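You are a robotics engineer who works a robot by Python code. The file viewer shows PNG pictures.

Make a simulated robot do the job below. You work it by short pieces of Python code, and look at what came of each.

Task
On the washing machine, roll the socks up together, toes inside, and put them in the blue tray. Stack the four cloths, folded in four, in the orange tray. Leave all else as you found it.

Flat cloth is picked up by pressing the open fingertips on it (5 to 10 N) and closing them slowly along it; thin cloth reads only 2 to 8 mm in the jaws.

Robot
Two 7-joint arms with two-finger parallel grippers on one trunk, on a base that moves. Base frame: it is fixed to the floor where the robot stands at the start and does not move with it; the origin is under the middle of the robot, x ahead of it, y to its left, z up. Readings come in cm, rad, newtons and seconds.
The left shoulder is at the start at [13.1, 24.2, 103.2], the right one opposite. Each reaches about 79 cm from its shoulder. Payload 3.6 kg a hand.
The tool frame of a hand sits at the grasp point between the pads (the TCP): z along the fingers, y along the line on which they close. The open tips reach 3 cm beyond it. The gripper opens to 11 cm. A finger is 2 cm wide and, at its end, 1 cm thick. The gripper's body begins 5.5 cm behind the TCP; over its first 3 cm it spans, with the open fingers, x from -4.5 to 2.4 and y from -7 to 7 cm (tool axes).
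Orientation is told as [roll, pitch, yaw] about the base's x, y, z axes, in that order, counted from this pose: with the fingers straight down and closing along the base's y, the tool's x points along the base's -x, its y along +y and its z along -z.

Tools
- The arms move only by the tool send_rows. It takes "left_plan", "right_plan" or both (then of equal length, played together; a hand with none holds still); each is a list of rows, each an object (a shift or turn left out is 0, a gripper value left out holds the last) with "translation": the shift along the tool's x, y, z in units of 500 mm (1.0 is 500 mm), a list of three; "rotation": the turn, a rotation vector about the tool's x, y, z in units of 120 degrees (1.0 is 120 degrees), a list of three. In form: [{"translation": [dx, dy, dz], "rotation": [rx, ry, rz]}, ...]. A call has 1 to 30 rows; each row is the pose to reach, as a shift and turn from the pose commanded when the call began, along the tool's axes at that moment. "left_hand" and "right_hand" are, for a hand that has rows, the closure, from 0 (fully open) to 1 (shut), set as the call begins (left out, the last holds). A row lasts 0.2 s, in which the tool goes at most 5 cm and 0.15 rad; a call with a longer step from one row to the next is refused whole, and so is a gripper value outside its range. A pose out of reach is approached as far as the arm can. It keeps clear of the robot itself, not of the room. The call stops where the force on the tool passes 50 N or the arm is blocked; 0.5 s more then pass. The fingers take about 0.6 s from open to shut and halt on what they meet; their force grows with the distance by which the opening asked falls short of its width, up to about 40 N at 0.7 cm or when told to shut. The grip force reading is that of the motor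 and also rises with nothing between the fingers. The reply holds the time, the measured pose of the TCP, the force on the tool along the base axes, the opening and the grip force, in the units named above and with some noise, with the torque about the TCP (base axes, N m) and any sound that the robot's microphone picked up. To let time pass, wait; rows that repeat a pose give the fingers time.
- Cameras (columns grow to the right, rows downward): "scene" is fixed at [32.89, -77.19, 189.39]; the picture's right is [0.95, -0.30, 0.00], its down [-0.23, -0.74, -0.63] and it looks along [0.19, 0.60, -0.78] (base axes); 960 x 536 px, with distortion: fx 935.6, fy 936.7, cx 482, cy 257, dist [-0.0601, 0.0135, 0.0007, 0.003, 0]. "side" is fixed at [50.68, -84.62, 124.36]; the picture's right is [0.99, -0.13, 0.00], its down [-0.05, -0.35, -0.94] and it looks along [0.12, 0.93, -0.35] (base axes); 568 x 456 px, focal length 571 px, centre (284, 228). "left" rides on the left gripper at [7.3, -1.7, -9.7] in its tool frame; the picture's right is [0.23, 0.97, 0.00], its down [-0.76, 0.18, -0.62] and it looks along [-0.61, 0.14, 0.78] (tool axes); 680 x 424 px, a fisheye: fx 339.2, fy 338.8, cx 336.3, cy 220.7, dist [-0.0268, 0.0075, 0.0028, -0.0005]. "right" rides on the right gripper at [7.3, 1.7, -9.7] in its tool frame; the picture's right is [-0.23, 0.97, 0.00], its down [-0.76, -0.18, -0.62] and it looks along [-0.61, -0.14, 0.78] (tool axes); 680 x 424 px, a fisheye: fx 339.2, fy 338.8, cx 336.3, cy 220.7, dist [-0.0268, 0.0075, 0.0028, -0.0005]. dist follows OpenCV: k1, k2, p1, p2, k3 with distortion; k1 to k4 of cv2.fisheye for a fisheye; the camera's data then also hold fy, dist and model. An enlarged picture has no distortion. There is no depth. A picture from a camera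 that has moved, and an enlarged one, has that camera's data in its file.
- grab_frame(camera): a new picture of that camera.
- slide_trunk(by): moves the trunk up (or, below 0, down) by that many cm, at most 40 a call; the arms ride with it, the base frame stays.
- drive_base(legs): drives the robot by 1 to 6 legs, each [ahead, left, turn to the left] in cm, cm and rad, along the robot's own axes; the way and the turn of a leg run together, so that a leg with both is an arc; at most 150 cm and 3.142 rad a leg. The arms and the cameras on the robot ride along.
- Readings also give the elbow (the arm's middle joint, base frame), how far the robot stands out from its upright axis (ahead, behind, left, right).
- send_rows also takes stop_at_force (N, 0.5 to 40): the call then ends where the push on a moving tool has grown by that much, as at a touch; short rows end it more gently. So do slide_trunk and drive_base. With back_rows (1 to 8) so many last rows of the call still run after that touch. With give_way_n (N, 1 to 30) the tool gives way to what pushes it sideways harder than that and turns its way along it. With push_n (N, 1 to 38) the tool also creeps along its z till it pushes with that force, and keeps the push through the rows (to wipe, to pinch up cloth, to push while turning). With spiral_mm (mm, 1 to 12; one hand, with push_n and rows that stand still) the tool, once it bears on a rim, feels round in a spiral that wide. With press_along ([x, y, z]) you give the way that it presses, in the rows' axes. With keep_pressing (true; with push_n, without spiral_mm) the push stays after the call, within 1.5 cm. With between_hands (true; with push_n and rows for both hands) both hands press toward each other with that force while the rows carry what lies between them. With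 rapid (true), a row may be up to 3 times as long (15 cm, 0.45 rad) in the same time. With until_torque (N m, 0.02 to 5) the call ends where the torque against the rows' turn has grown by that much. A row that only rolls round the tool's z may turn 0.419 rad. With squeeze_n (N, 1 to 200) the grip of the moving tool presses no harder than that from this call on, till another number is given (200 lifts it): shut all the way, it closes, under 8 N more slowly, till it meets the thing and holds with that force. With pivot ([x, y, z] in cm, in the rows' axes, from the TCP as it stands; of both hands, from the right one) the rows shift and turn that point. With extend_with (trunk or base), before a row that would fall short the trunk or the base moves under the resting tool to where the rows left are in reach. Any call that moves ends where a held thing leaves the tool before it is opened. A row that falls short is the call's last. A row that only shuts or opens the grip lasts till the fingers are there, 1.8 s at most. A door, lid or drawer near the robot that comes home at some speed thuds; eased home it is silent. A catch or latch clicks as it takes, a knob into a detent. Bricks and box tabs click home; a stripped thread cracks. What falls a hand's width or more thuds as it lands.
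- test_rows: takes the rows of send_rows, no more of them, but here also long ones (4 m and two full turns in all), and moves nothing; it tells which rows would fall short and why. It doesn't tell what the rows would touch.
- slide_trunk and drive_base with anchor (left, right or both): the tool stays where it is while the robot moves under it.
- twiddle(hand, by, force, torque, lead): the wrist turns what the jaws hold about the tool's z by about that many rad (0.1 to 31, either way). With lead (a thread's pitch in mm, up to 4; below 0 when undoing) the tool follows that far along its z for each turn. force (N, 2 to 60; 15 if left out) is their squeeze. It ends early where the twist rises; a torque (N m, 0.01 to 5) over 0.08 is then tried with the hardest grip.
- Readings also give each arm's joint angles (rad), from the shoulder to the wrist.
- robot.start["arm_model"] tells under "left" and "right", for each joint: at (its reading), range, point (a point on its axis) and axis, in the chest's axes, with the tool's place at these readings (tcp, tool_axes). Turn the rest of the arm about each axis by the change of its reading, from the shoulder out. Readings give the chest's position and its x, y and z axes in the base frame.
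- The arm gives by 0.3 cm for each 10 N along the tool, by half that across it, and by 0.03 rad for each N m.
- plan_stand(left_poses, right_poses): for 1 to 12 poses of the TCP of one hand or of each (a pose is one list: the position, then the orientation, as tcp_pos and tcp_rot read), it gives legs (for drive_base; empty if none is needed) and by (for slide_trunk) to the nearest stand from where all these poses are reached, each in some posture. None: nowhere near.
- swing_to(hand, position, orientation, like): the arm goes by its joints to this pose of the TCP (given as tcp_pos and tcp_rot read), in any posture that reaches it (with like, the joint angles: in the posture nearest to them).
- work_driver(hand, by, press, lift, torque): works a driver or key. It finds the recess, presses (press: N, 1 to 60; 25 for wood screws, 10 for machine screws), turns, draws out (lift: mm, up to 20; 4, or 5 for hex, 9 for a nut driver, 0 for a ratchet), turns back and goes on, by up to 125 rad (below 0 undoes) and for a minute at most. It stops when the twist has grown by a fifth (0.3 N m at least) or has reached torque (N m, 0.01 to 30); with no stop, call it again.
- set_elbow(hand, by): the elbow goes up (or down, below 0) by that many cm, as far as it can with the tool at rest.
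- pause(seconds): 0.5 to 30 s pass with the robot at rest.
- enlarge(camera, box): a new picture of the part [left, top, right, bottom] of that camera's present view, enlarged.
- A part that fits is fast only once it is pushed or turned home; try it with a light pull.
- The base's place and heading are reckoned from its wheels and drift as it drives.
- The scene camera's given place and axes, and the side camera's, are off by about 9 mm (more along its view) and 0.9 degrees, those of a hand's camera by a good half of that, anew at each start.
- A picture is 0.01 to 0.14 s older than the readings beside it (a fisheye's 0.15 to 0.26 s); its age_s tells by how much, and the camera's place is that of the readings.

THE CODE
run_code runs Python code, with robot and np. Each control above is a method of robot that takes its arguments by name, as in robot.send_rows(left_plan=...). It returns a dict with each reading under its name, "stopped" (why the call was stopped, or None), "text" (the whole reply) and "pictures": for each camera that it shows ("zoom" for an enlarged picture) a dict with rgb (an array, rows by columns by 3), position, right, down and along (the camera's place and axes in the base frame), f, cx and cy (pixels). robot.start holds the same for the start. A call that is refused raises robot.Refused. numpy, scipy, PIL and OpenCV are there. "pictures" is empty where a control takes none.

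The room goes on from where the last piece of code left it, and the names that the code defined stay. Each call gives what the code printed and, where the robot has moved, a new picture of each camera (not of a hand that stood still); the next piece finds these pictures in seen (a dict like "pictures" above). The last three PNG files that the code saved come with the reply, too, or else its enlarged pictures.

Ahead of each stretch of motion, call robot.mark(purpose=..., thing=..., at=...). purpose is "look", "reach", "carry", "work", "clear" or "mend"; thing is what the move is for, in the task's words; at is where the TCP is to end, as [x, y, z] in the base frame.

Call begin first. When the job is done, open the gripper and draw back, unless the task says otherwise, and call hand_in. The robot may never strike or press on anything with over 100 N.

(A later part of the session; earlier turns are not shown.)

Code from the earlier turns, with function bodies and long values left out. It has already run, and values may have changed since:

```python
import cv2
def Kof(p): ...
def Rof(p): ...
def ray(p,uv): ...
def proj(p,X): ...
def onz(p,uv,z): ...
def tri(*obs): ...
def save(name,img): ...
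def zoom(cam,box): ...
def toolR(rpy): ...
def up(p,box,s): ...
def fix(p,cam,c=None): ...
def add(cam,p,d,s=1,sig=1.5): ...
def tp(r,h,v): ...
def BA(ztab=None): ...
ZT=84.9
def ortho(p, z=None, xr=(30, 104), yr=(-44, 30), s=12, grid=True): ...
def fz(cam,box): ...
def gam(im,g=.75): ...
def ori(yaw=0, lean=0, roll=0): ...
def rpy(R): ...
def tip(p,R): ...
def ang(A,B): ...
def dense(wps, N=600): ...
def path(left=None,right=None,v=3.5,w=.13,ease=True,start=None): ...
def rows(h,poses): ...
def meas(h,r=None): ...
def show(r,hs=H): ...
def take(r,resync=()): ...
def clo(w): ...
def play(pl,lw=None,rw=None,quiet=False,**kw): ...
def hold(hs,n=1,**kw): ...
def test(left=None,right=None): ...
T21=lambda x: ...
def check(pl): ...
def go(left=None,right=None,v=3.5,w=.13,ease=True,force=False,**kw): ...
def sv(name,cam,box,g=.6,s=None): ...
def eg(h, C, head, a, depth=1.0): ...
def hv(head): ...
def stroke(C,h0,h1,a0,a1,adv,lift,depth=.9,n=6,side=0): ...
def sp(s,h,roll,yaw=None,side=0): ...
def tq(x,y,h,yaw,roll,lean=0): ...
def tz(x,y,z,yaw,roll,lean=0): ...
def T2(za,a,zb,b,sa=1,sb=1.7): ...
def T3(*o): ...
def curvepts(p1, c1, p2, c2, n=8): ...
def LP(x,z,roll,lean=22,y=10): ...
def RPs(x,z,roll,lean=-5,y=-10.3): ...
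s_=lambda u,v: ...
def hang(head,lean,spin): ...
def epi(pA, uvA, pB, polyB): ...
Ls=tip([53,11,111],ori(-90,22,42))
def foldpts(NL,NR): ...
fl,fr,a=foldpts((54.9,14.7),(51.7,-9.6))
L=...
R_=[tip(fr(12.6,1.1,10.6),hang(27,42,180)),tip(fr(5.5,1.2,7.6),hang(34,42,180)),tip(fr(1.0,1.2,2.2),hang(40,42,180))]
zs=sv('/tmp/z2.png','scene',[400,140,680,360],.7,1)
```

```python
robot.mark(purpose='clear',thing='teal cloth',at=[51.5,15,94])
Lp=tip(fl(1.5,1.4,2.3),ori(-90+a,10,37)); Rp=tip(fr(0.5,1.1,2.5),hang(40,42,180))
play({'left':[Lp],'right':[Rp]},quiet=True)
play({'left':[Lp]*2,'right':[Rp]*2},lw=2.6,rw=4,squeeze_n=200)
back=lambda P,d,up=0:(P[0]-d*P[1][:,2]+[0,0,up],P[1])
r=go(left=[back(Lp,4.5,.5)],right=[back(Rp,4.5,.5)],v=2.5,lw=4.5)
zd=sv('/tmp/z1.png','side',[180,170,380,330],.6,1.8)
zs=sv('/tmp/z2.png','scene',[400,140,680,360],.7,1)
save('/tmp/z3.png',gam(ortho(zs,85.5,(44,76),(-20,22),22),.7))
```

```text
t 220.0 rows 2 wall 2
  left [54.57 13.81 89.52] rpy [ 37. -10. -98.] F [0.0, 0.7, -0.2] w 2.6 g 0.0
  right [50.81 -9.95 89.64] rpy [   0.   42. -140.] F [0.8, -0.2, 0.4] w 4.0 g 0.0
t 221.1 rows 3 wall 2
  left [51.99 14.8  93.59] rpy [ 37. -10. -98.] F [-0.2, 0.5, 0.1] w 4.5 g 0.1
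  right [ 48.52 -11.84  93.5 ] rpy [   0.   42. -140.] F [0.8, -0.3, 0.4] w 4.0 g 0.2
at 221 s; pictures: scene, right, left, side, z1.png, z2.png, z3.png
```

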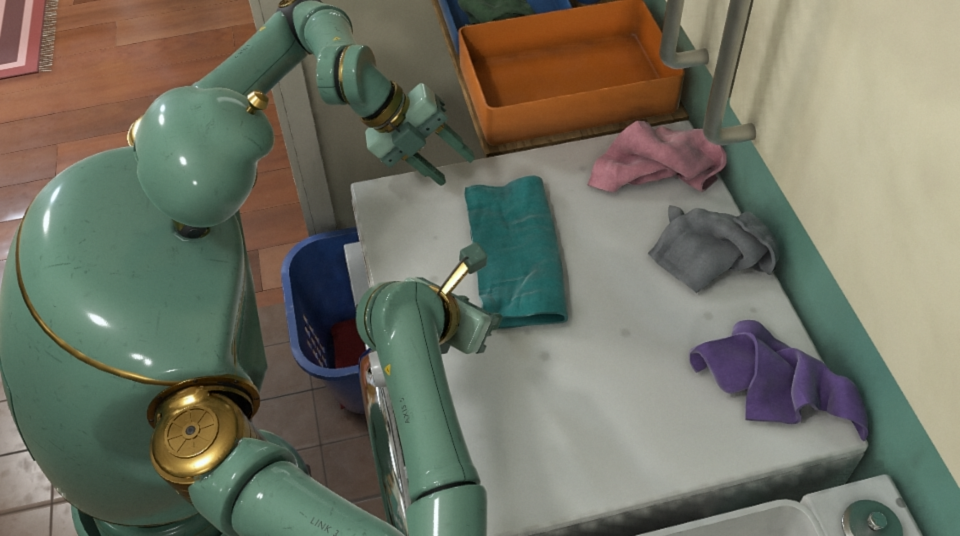

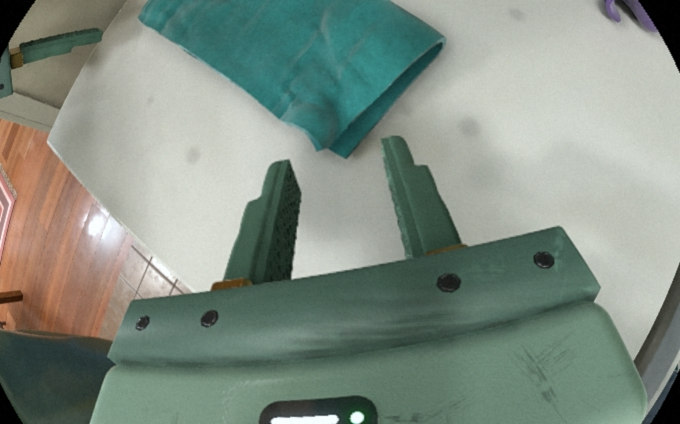

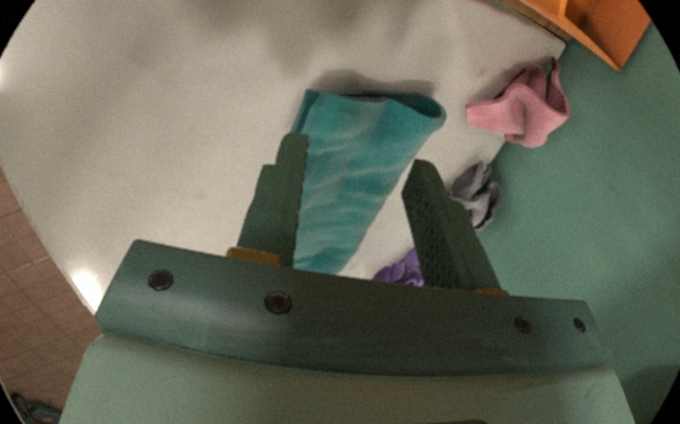

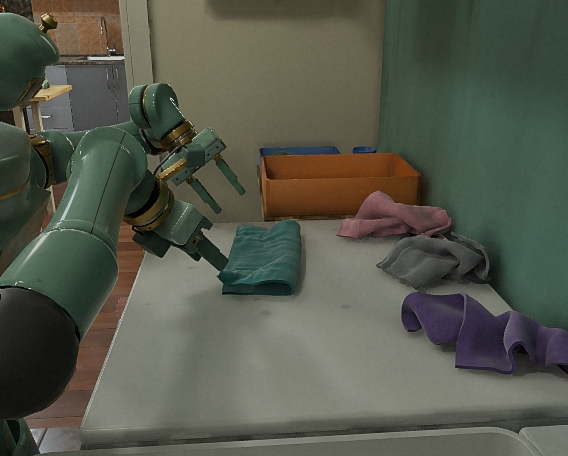

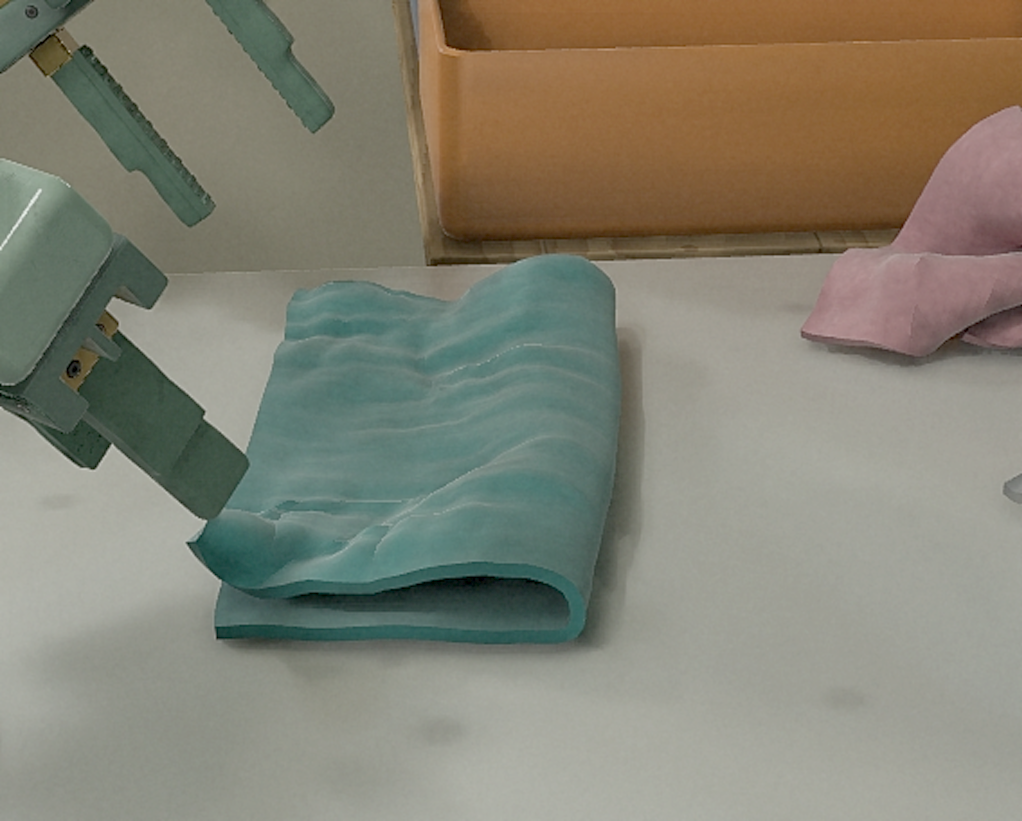

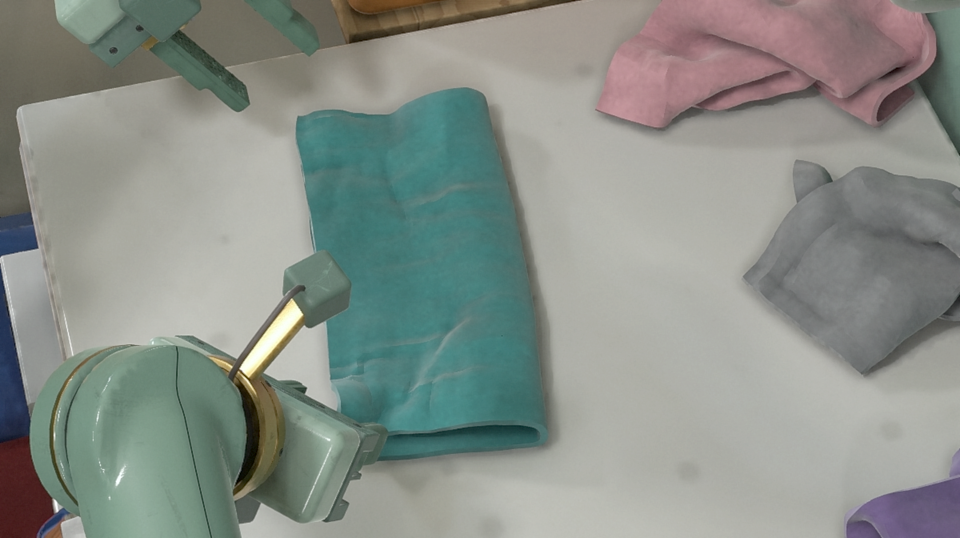

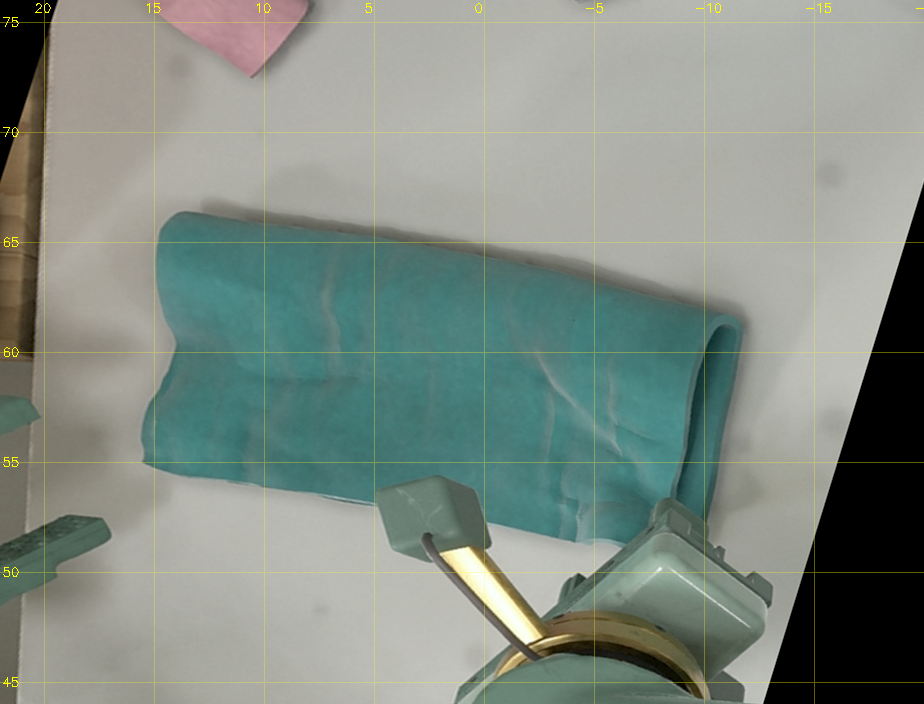

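```python
cs=np.array([(54.7,14.3),(51.4,-10),(62,-11.3),(66,13)]); C=cs.mean(0)+[-.15,0]; print(C)
robot.mark(purpose='reach',thing='teal cloth, middle of the strip',at=[*C,88.6])
Rp_=ori(-8.5,0,0)
r=go(left=[tip([56.5,8,93],ori(-55,5,16)),tip([*C,89.5],Rp_),tip([*C,86.2],Rp_)],
     right=[tip([47,-17,95],hang(36,36,180)),tip([44,-25,96.5],hang(32,28,180)),tip([43,-28,96.5],hang(30,25,180))],lw=5.5)
r=play({'left':[tip([*C,85.7],Rp_)]*3},push_n=7)
zd=sv('/tmp/z1.png','side',[180,150,380,330],.6,1.8)
zs=sv('/tmp/z2.png','scene',[400,140,680,360],.7,1)
```

```text
[58.38  1.5 ]
t 224.5 rows 15 wall 3
  left [58.35  1.47 89.18] rpy [ 0.  0. -8.] F [-0.1, -0.1, -0.2] w 5.49 g 0.1
  right [ 41.95 -28.75  99.32] rpy [  -0.   25. -150.] F [0.6, -0.2, 0.1] w 4.0 g 0.1
t 225.3 rows 3 wall 2
  left [58.42  1.46 88.4 ] rpy [ 0. -0. -9.] F [0.8, -0.6, 7.4] w 5.49 g 0.1
at 225 s; pictures: scene, right, left, side, z1.png, z2.png
```

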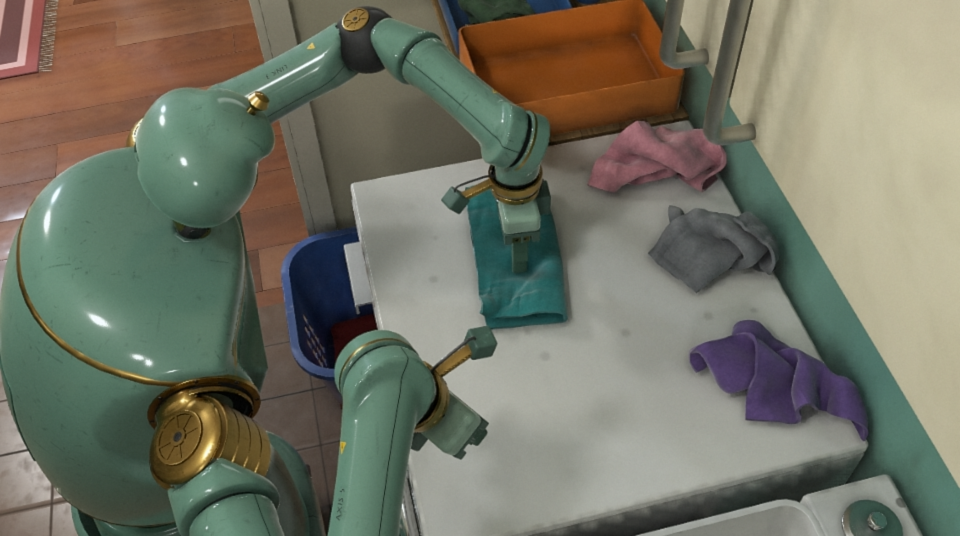

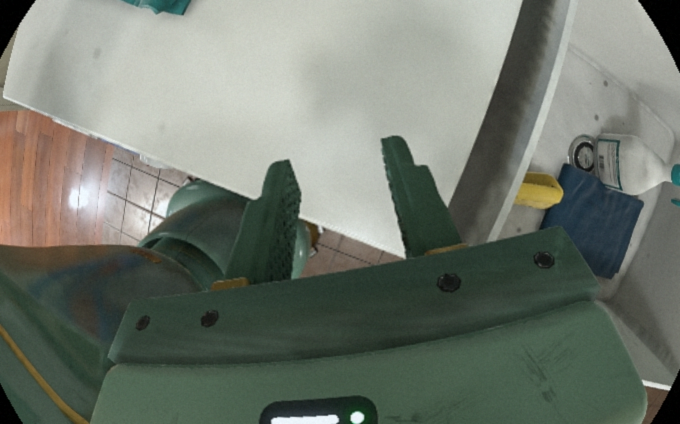

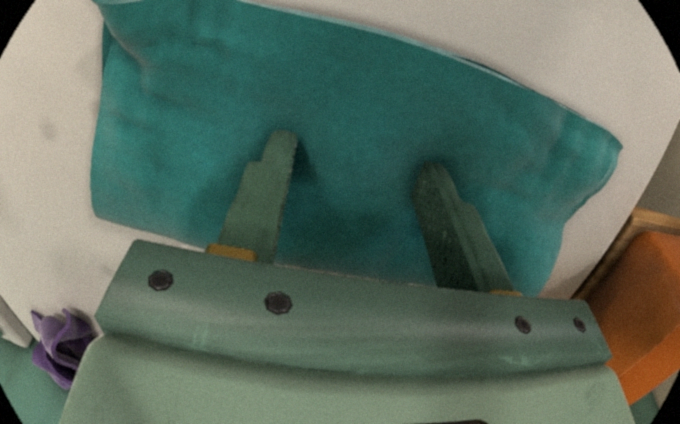

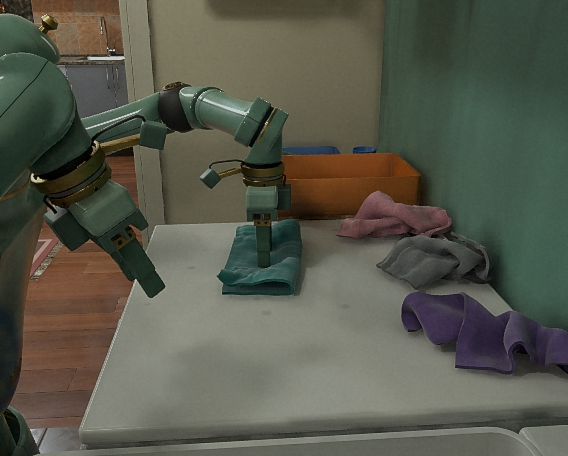

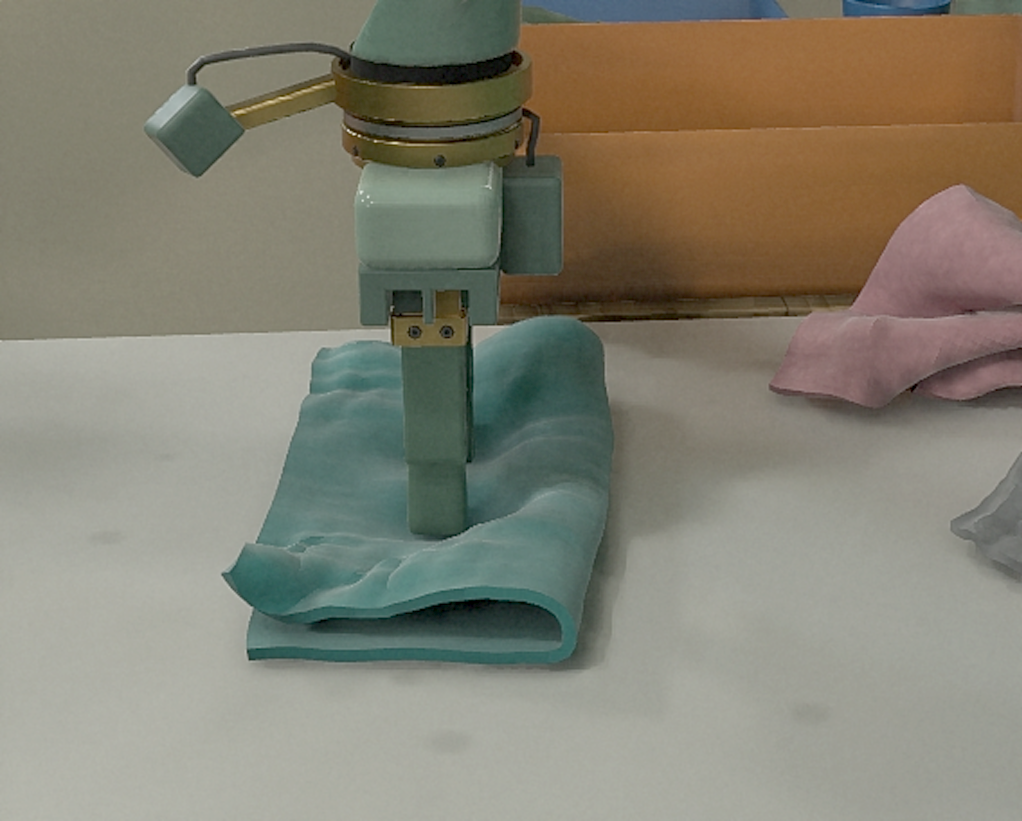

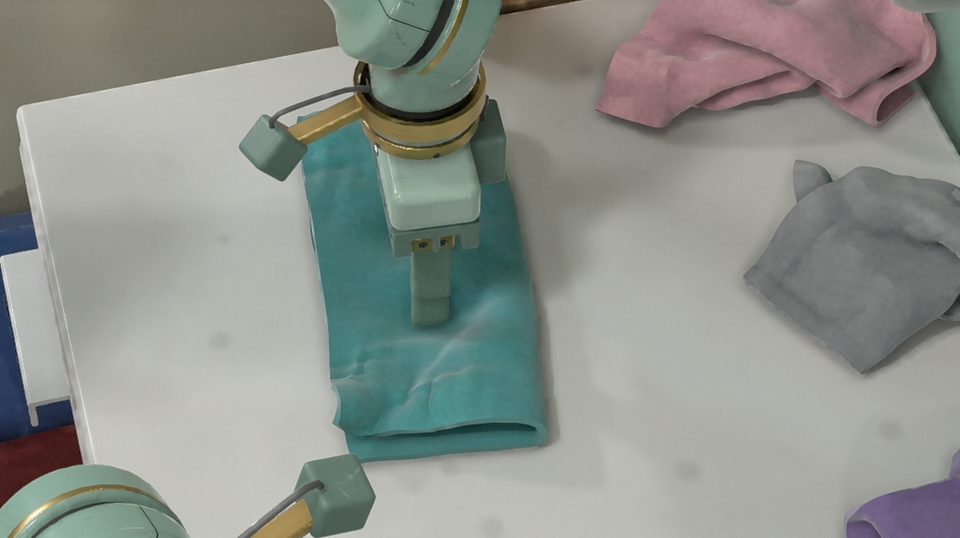

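```python
robot.mark(purpose='work',thing='teal cloth, second fold',at=[*C,88.4])
r=hold(['left'],6,lw=0,push_n=7,squeeze_n=25)
zd=sv('/tmp/z1.png','side',[180,150,380,330],.6,1.8)
zs=sv('/tmp/z2.png','scene',[400,140,680,360],.7,1)
zl_=fz('left',[200,0,520,260]); save('/tmp/z3.png',gam(cv2.resize(zl_['rgb'],None,fx=1.4,fy=1.4),.7))
```

```text
t 228.2 rows 6 wall 10
  left [58.43  1.44 88.44] rpy [-0.  0. -8.] F [-1.1, -0.8, 7.4] w 1.02 g 22.8
at 228 s; pictures: scene, left, side, z1.png, z2.png, z3.png
```

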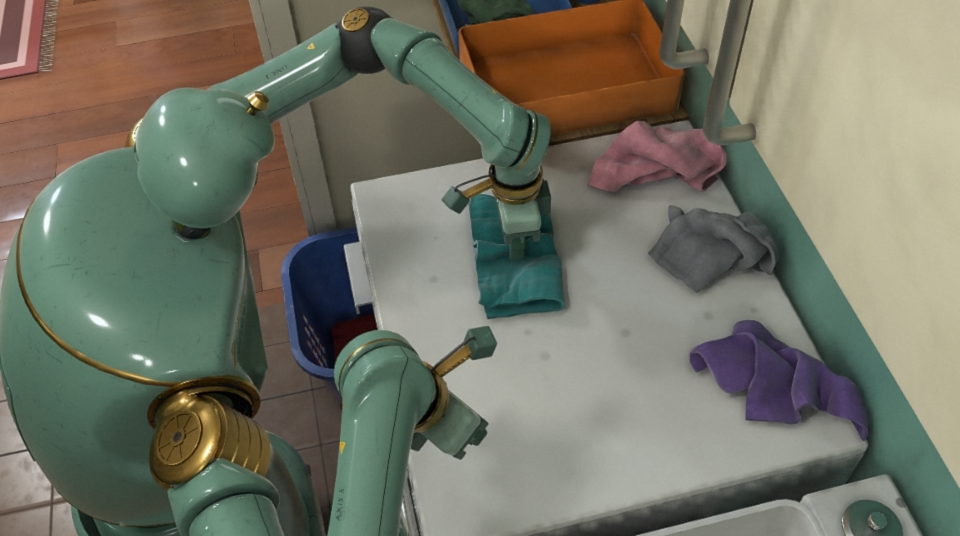

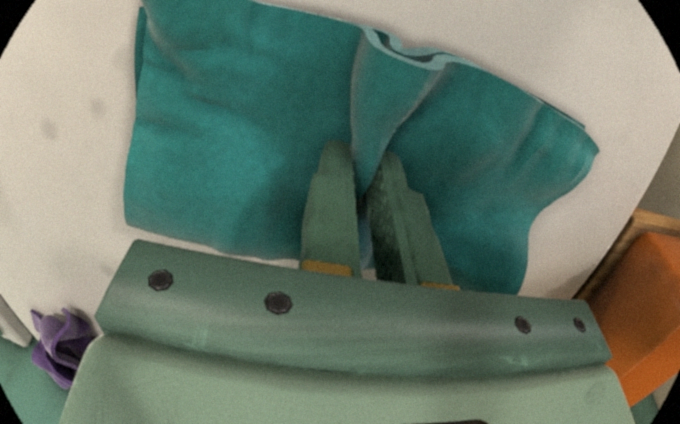

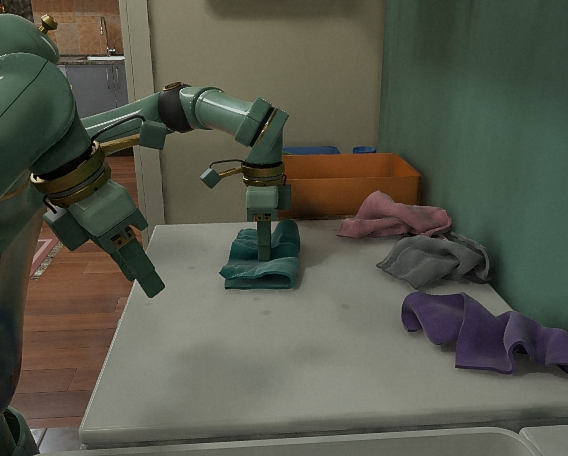

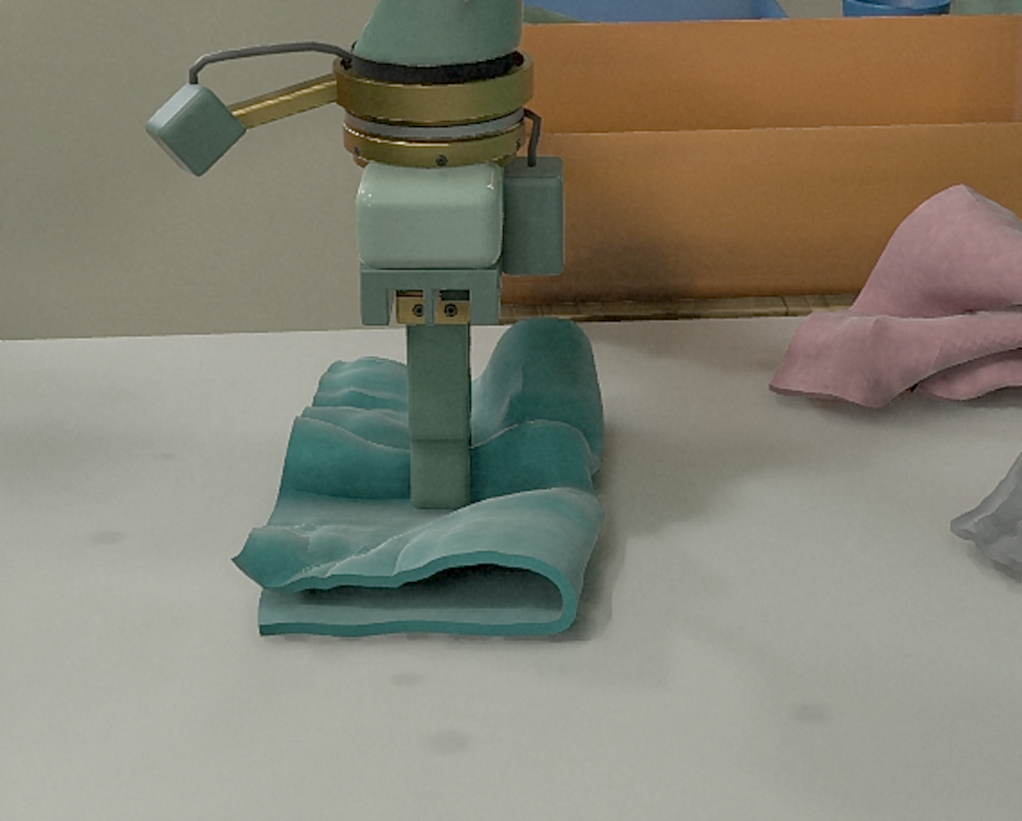

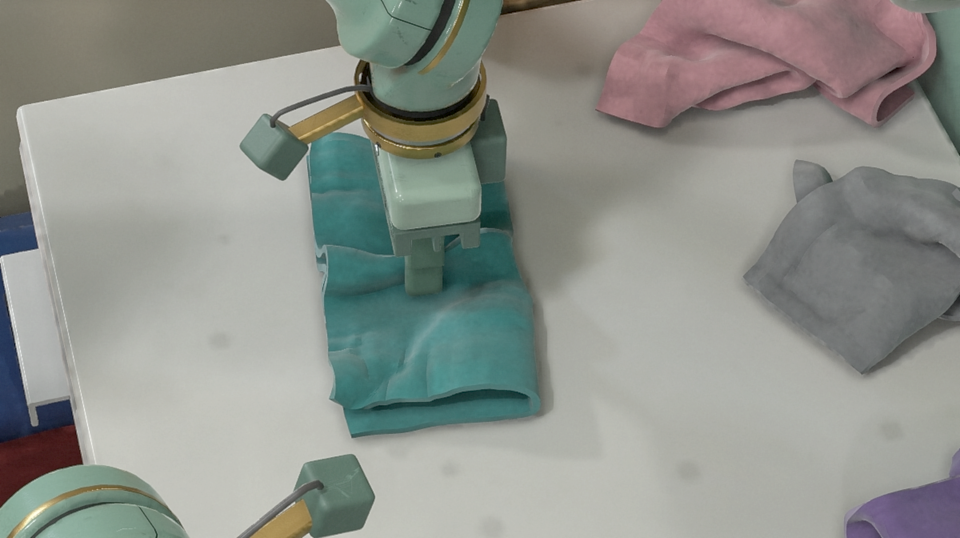

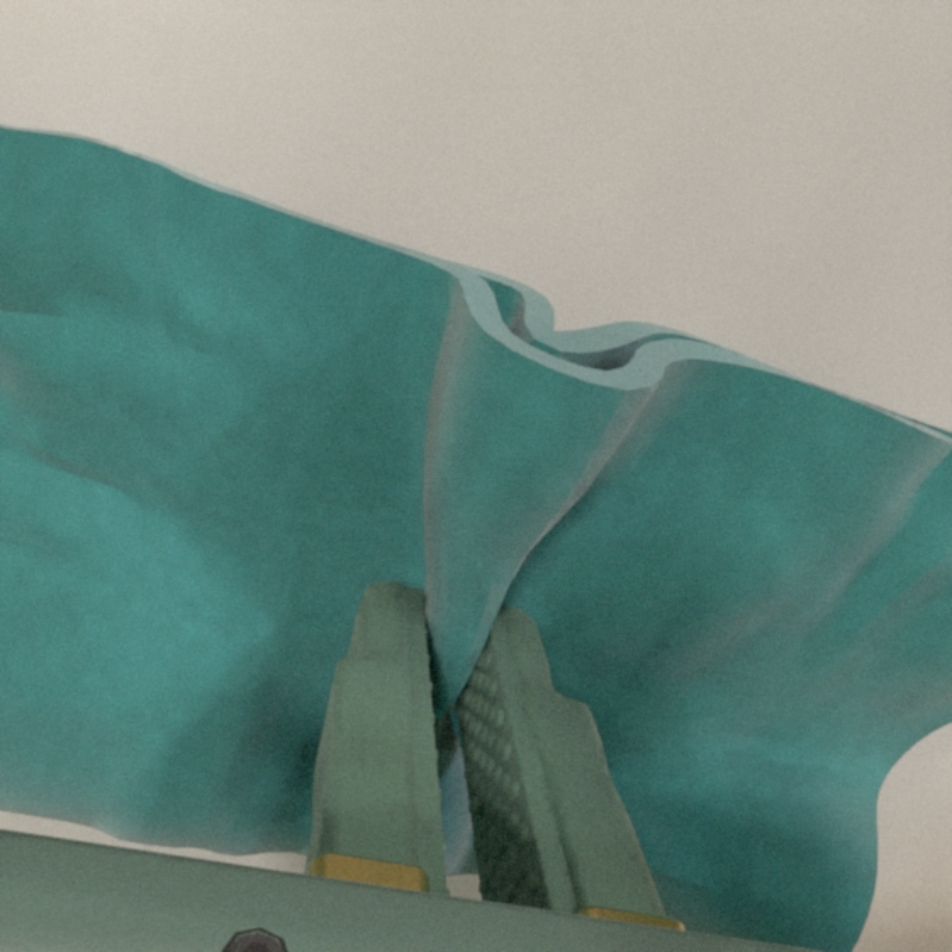

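```python
for ln,ro in [(0,0),(8,0),(15,0),(0,15),(0,25),(8,20)]:
    W=[tip([*C,93],Rp_),tip([60,4,99],ori(-6,ln*.6,ro*.6)),tip([65,14,104],ori(-3,ln,ro)),tip([69,22,104.5],ori(0,ln,ro)),tip([71,29,103.5],ori(0,ln,ro*.7)),tip([71,28.5,96],ori(0,ln*.5,0)),tip([71,33,92],ori(0,0,-5)),tip([71,36.5,87.5],ori(0,0,-12))]
    t=check(path(left=W)); print(ln,ro,t and t[:400])
robot.mark(purpose='work',thing='teal cloth, second fold',at=[59,2.5,101])
r=go(left=[tip([*C,92],Rp_),tip([59.3,3,97.5],ori(-6,2,5))],v=2.2,squeeze_n=30)
zd=sv('/tmp/z1.png','side',[180,130,380,310],.6,1.8)
zs=sv('/tmp/z2.png','scene',[400,120,680,340],.7,1)
pr=fix(robot.grab_frame(camera='left')['pictures']['left'],'left'); save('/tmp/z3.png',gam(cv2.resize(pr['rgb'],None,fx=1.5,fy=1.5),.7))
```

```text
0 0 left hand would fall short: row 6, 7, 8, 9, 10, 11, 12, 13, 14 (row 6: joint 5 at its end (1 is at the shoulder); short by 1.0 cm and 0.0 rad; another posture of the arm reaches the last pose; with extend_with the robot looks for a place from which the rows are in reach)
8 0 None
15 0 None
0 15 left hand would fall short: row 5, 6, 7, 8, 9, 10, 11, 12, 13, 14 (row 5: joint 5 at its end (1 is at the shoulder); short by 1.0 cm and 0.035 rad; another posture of the arm reaches the last pose; with extend_with the robot looks for a place from which the rows are in reach)
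0 25 left hand would fall short: row 5, 6, 7, 8, 9, 10, 11, 12, 13, 14 (row 5: joint 5 at its end (1 is at the shoulder); short by 2.1 cm and 0.087 rad; another posture of the arm reaches the last pose; with extend_with the robot looks for a place from which the rows are in reach)
8 20 None
t 230.0 rows 7 wall 7
  left [ 59.08   2.8  100.47] rpy [ 5. -2. -6.] F [-0.2, -0.1, -0.5] w 0.78 g 34.2
at 231 s; pictures: scene, left, side, z1.png, z2.png, z3.png
```

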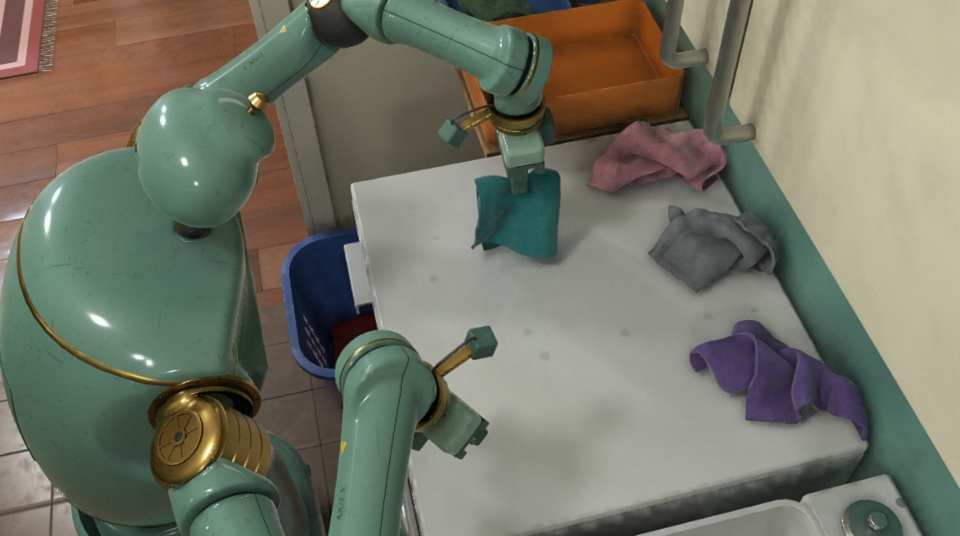

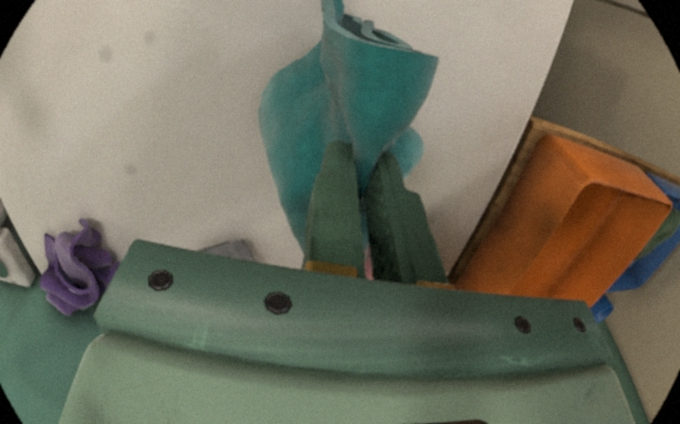

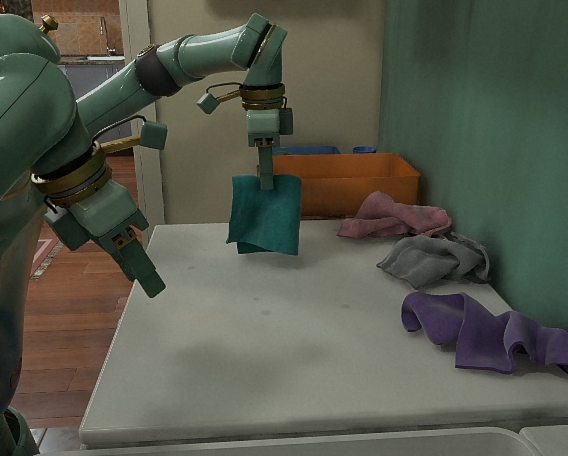

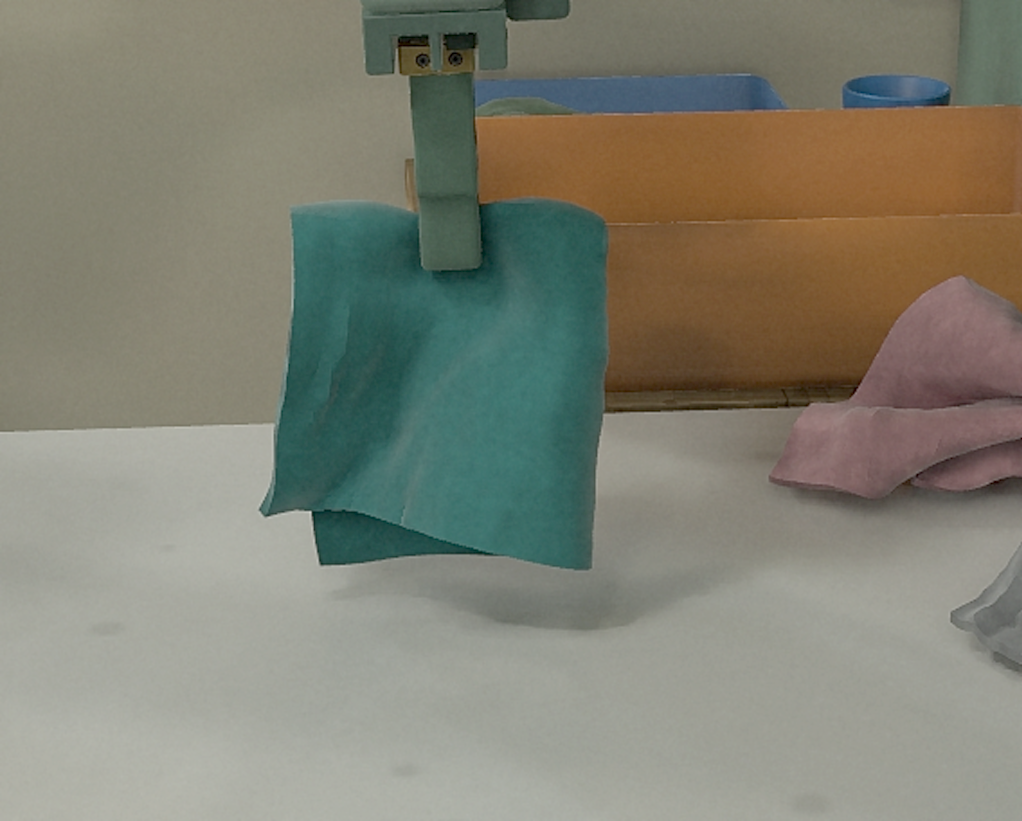

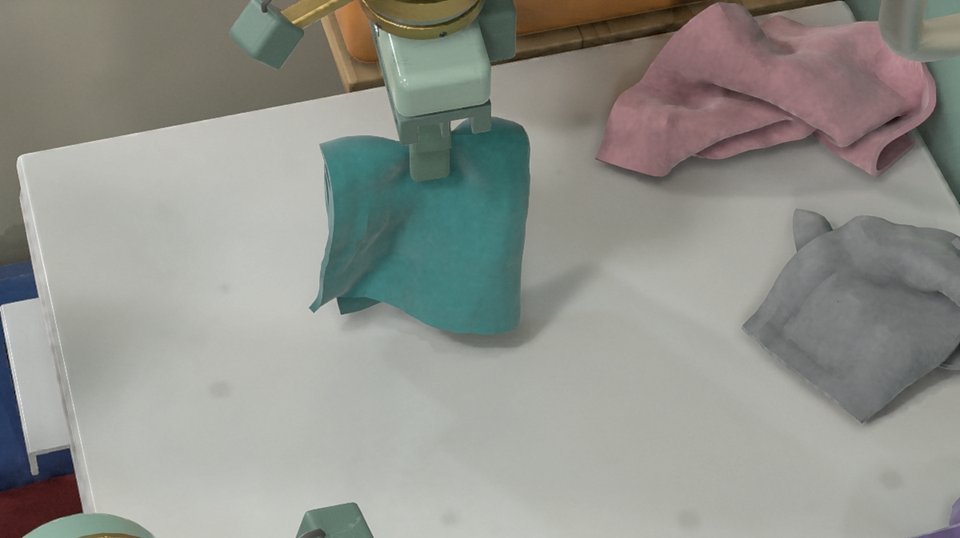

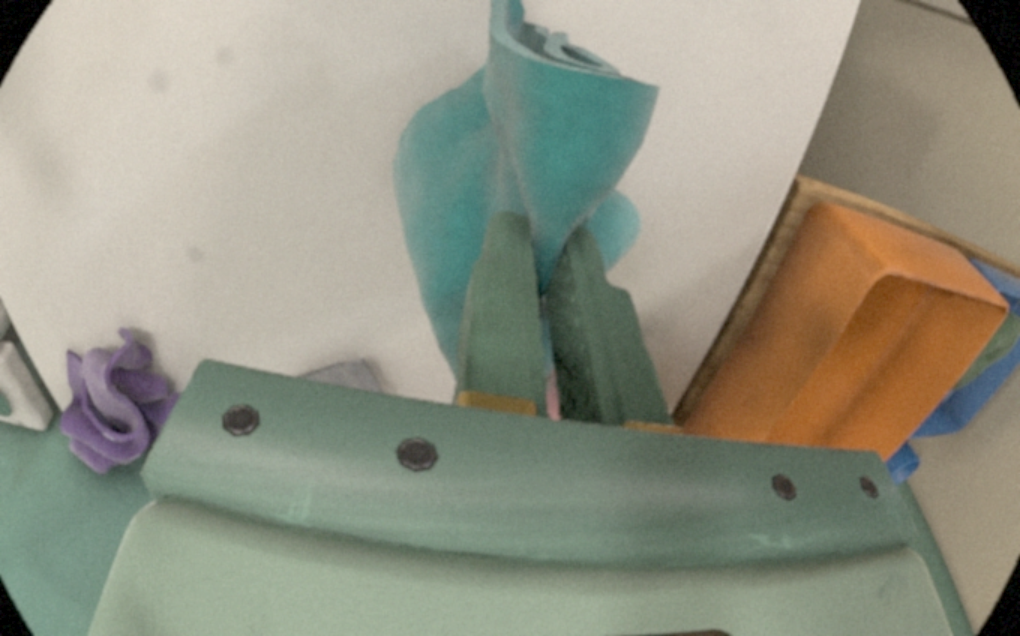

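```python
print(onz(pr,(625/1.5,215/1.5),87.5),onz(pr,(400/1.5,150/1.5),87.5))
robot.mark(purpose='carry',thing='teal cloth',at=[70,33,100])
W=[tip([62,9,102],ori(-5,8,0)),tip([66.5,18,104.3],ori(-3,11,-6)),tip([69.5,27,104],ori(-2,11,-14)),tip([70.3,32,100.5],ori(-2,8,-24)),tip([70.3,31.5,97],ori(-2,5,-32))]
print(check(path(left=W+[tip([70.3,34,92.5],ori(-2,3,-28)),tip([70.5,36.5,89],ori(-2,1,-18)),tip([70.5,37.3,87.3],ori(-2,0,-12))])))
r=go(left=W,v=3,w=.1)
zs=sv('/tmp/z2.png','scene',[430,0,710,170],.6,1)
pr=fix(robot.grab_frame(camera='left')['pictures']['left'],'left'); save('/tmp/z3.png',gam(cv2.resize(pr['rgb'],None,fx=1.5,fy=1.5),.7))
```

```text
[[63.    9.47 87.5 ]] [[60.46 -1.8  87.5 ]]
None
t 235.5 rows 15 wall 14
  left [70.18 33.22 99.31] rpy [-32.  -5.  -2.] F [-0.1, 0.0, -0.3] w 0.78 g 33.2
at 236 s; pictures: scene, left, side, z2.png, z3.png
```

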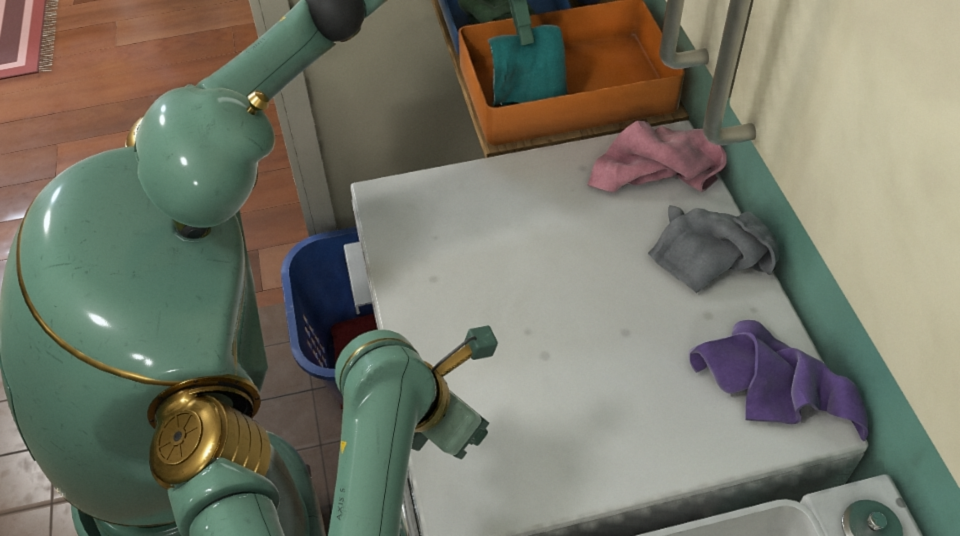

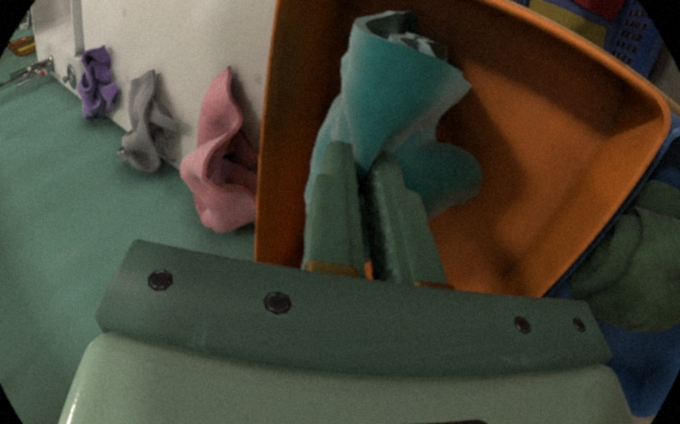

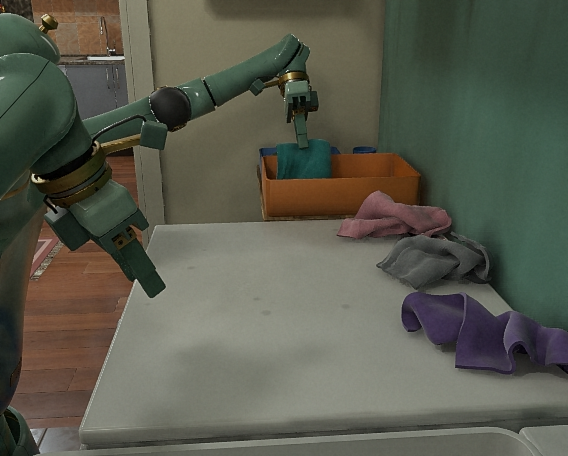

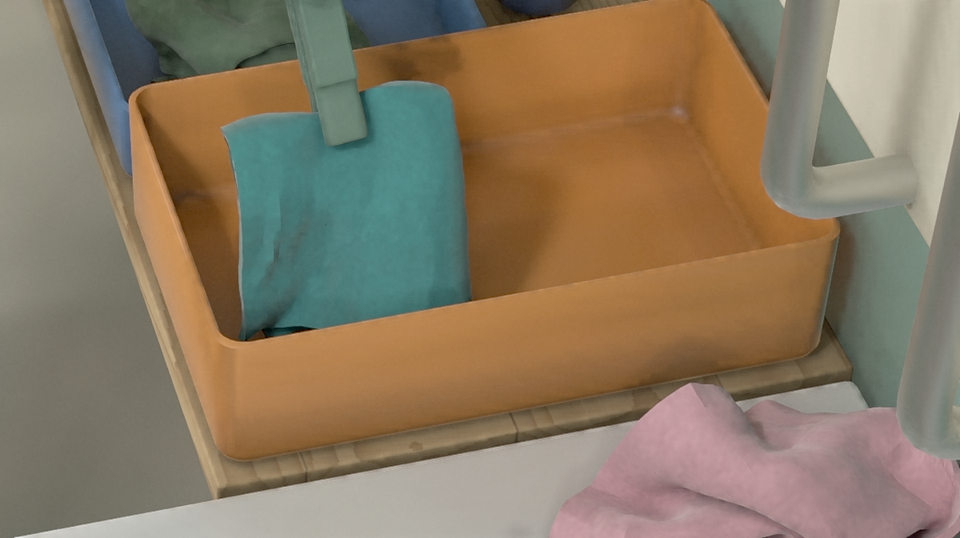

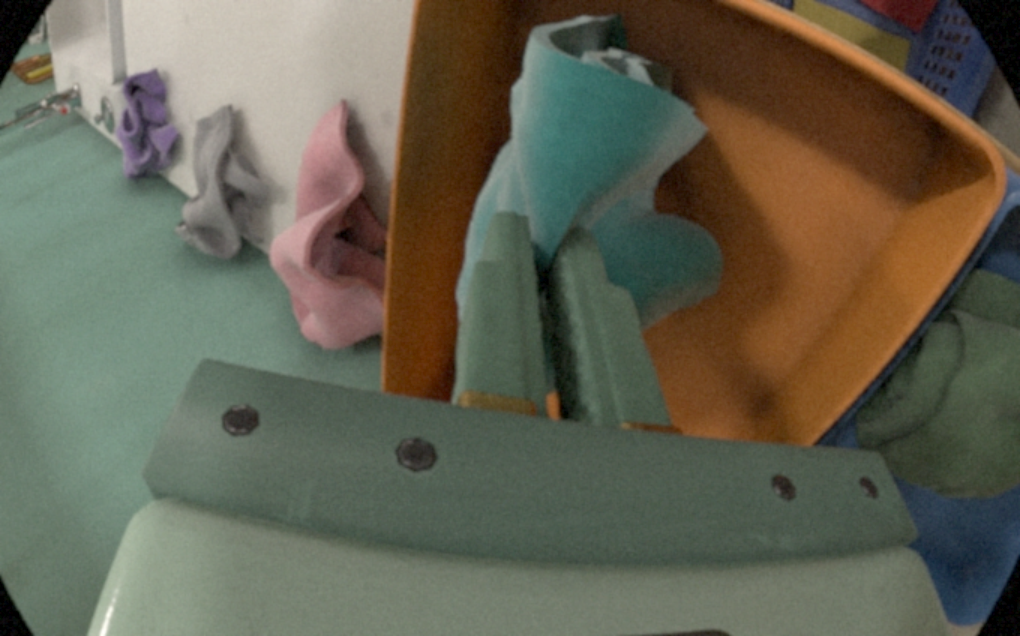

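```python
for nm,uv in [('tube tip',(722,265)),('tube bottom 1',(690,220)),('tube bottom 2',(700,300)),('notch',(655,200)),('upper half',(460,300))]:
    print(nm,[onz(pr,np.array(uv)/1.5,z)[0].round(1).tolist() for z in (86.5,87.5,89)])
zl_=fz('left',[280,0,520,240]); save('/tmp/z3.png',gam(cv2.resize(zl_['rgb'],None,fx=1.4,fy=1.4),.55))
```

```text
tube tip [[73.4, 36.4, 86.5], [72.9, 36.4, 87.5], [72.2, 36.5, 89.0]]
tube bottom 1 [[72.1, 34.3, 86.5], [71.6, 34.4, 87.5], [71.0, 34.5, 89.0]]
tube bottom 2 [[75.7, 36.2, 86.5], [75.1, 36.2, 87.5], [74.2, 36.2, 89.0]]
notch [[71.9, 32.4, 86.5], [71.5, 32.6, 87.5], [70.8, 32.9, 89.0]]
upper half [[83.6, 22.6, 86.5], [82.6, 23.2, 87.5], [81.1, 24.2, 89.0]]
at 236 s; pictures: z3.png
```

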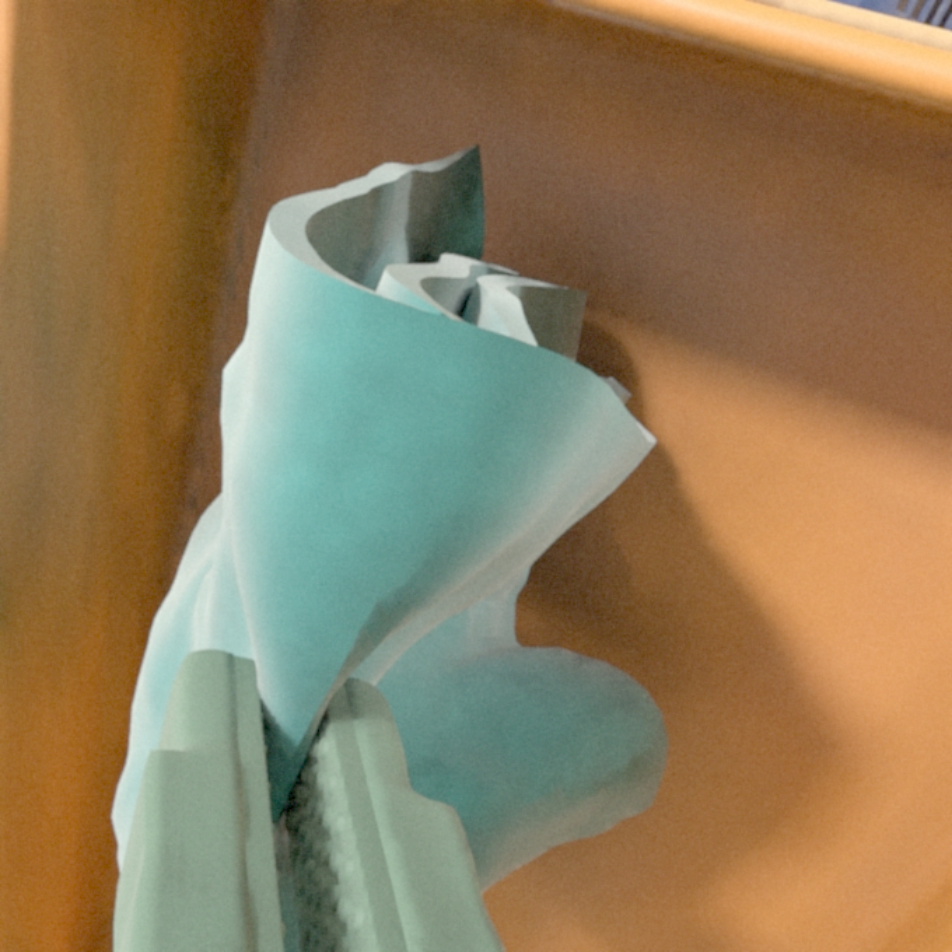

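```python
robot.mark(purpose='carry',thing='teal cloth',at=[70.3,35,95.5])
W=[tip([70,28,102.3],ori(-2,10,-18)),tip([69.5,21,103.3],ori(-2,12,-10)),tip([69.5,16.5,101.3],ori(-2,10,-8)),tip([70,19.5,98.5],ori(-2,7,-16)),tip([70.3,26,97],ori(-2,5,-28)),tip([70.4,31,95.2],ori(-2,4,-32)),tip([70.5,33.5,93],ori(-2,3,-30))]
r=go(left=W,v=2.8,w=.1)
zs=sv('/tmp/z2.png','scene',[430,0,710,170],.6,1)
pr=fix(robot.grab_frame(camera='left')['pictures']['left'],'left'); save('/tmp/z3.png',gam(cv2.resize(pr['rgb'],None,fx=1.5,fy=1.5),.6))
```

```text
t 239.8 rows 16 wall 16
  left [70.44 35.02 95.39] rpy [-30.  -3.  -2.] F [-0.2, -0.3, 0.0] w 0.74 g 33.1
at 240 s; pictures: scene, left, side, z2.png, z3.png
```

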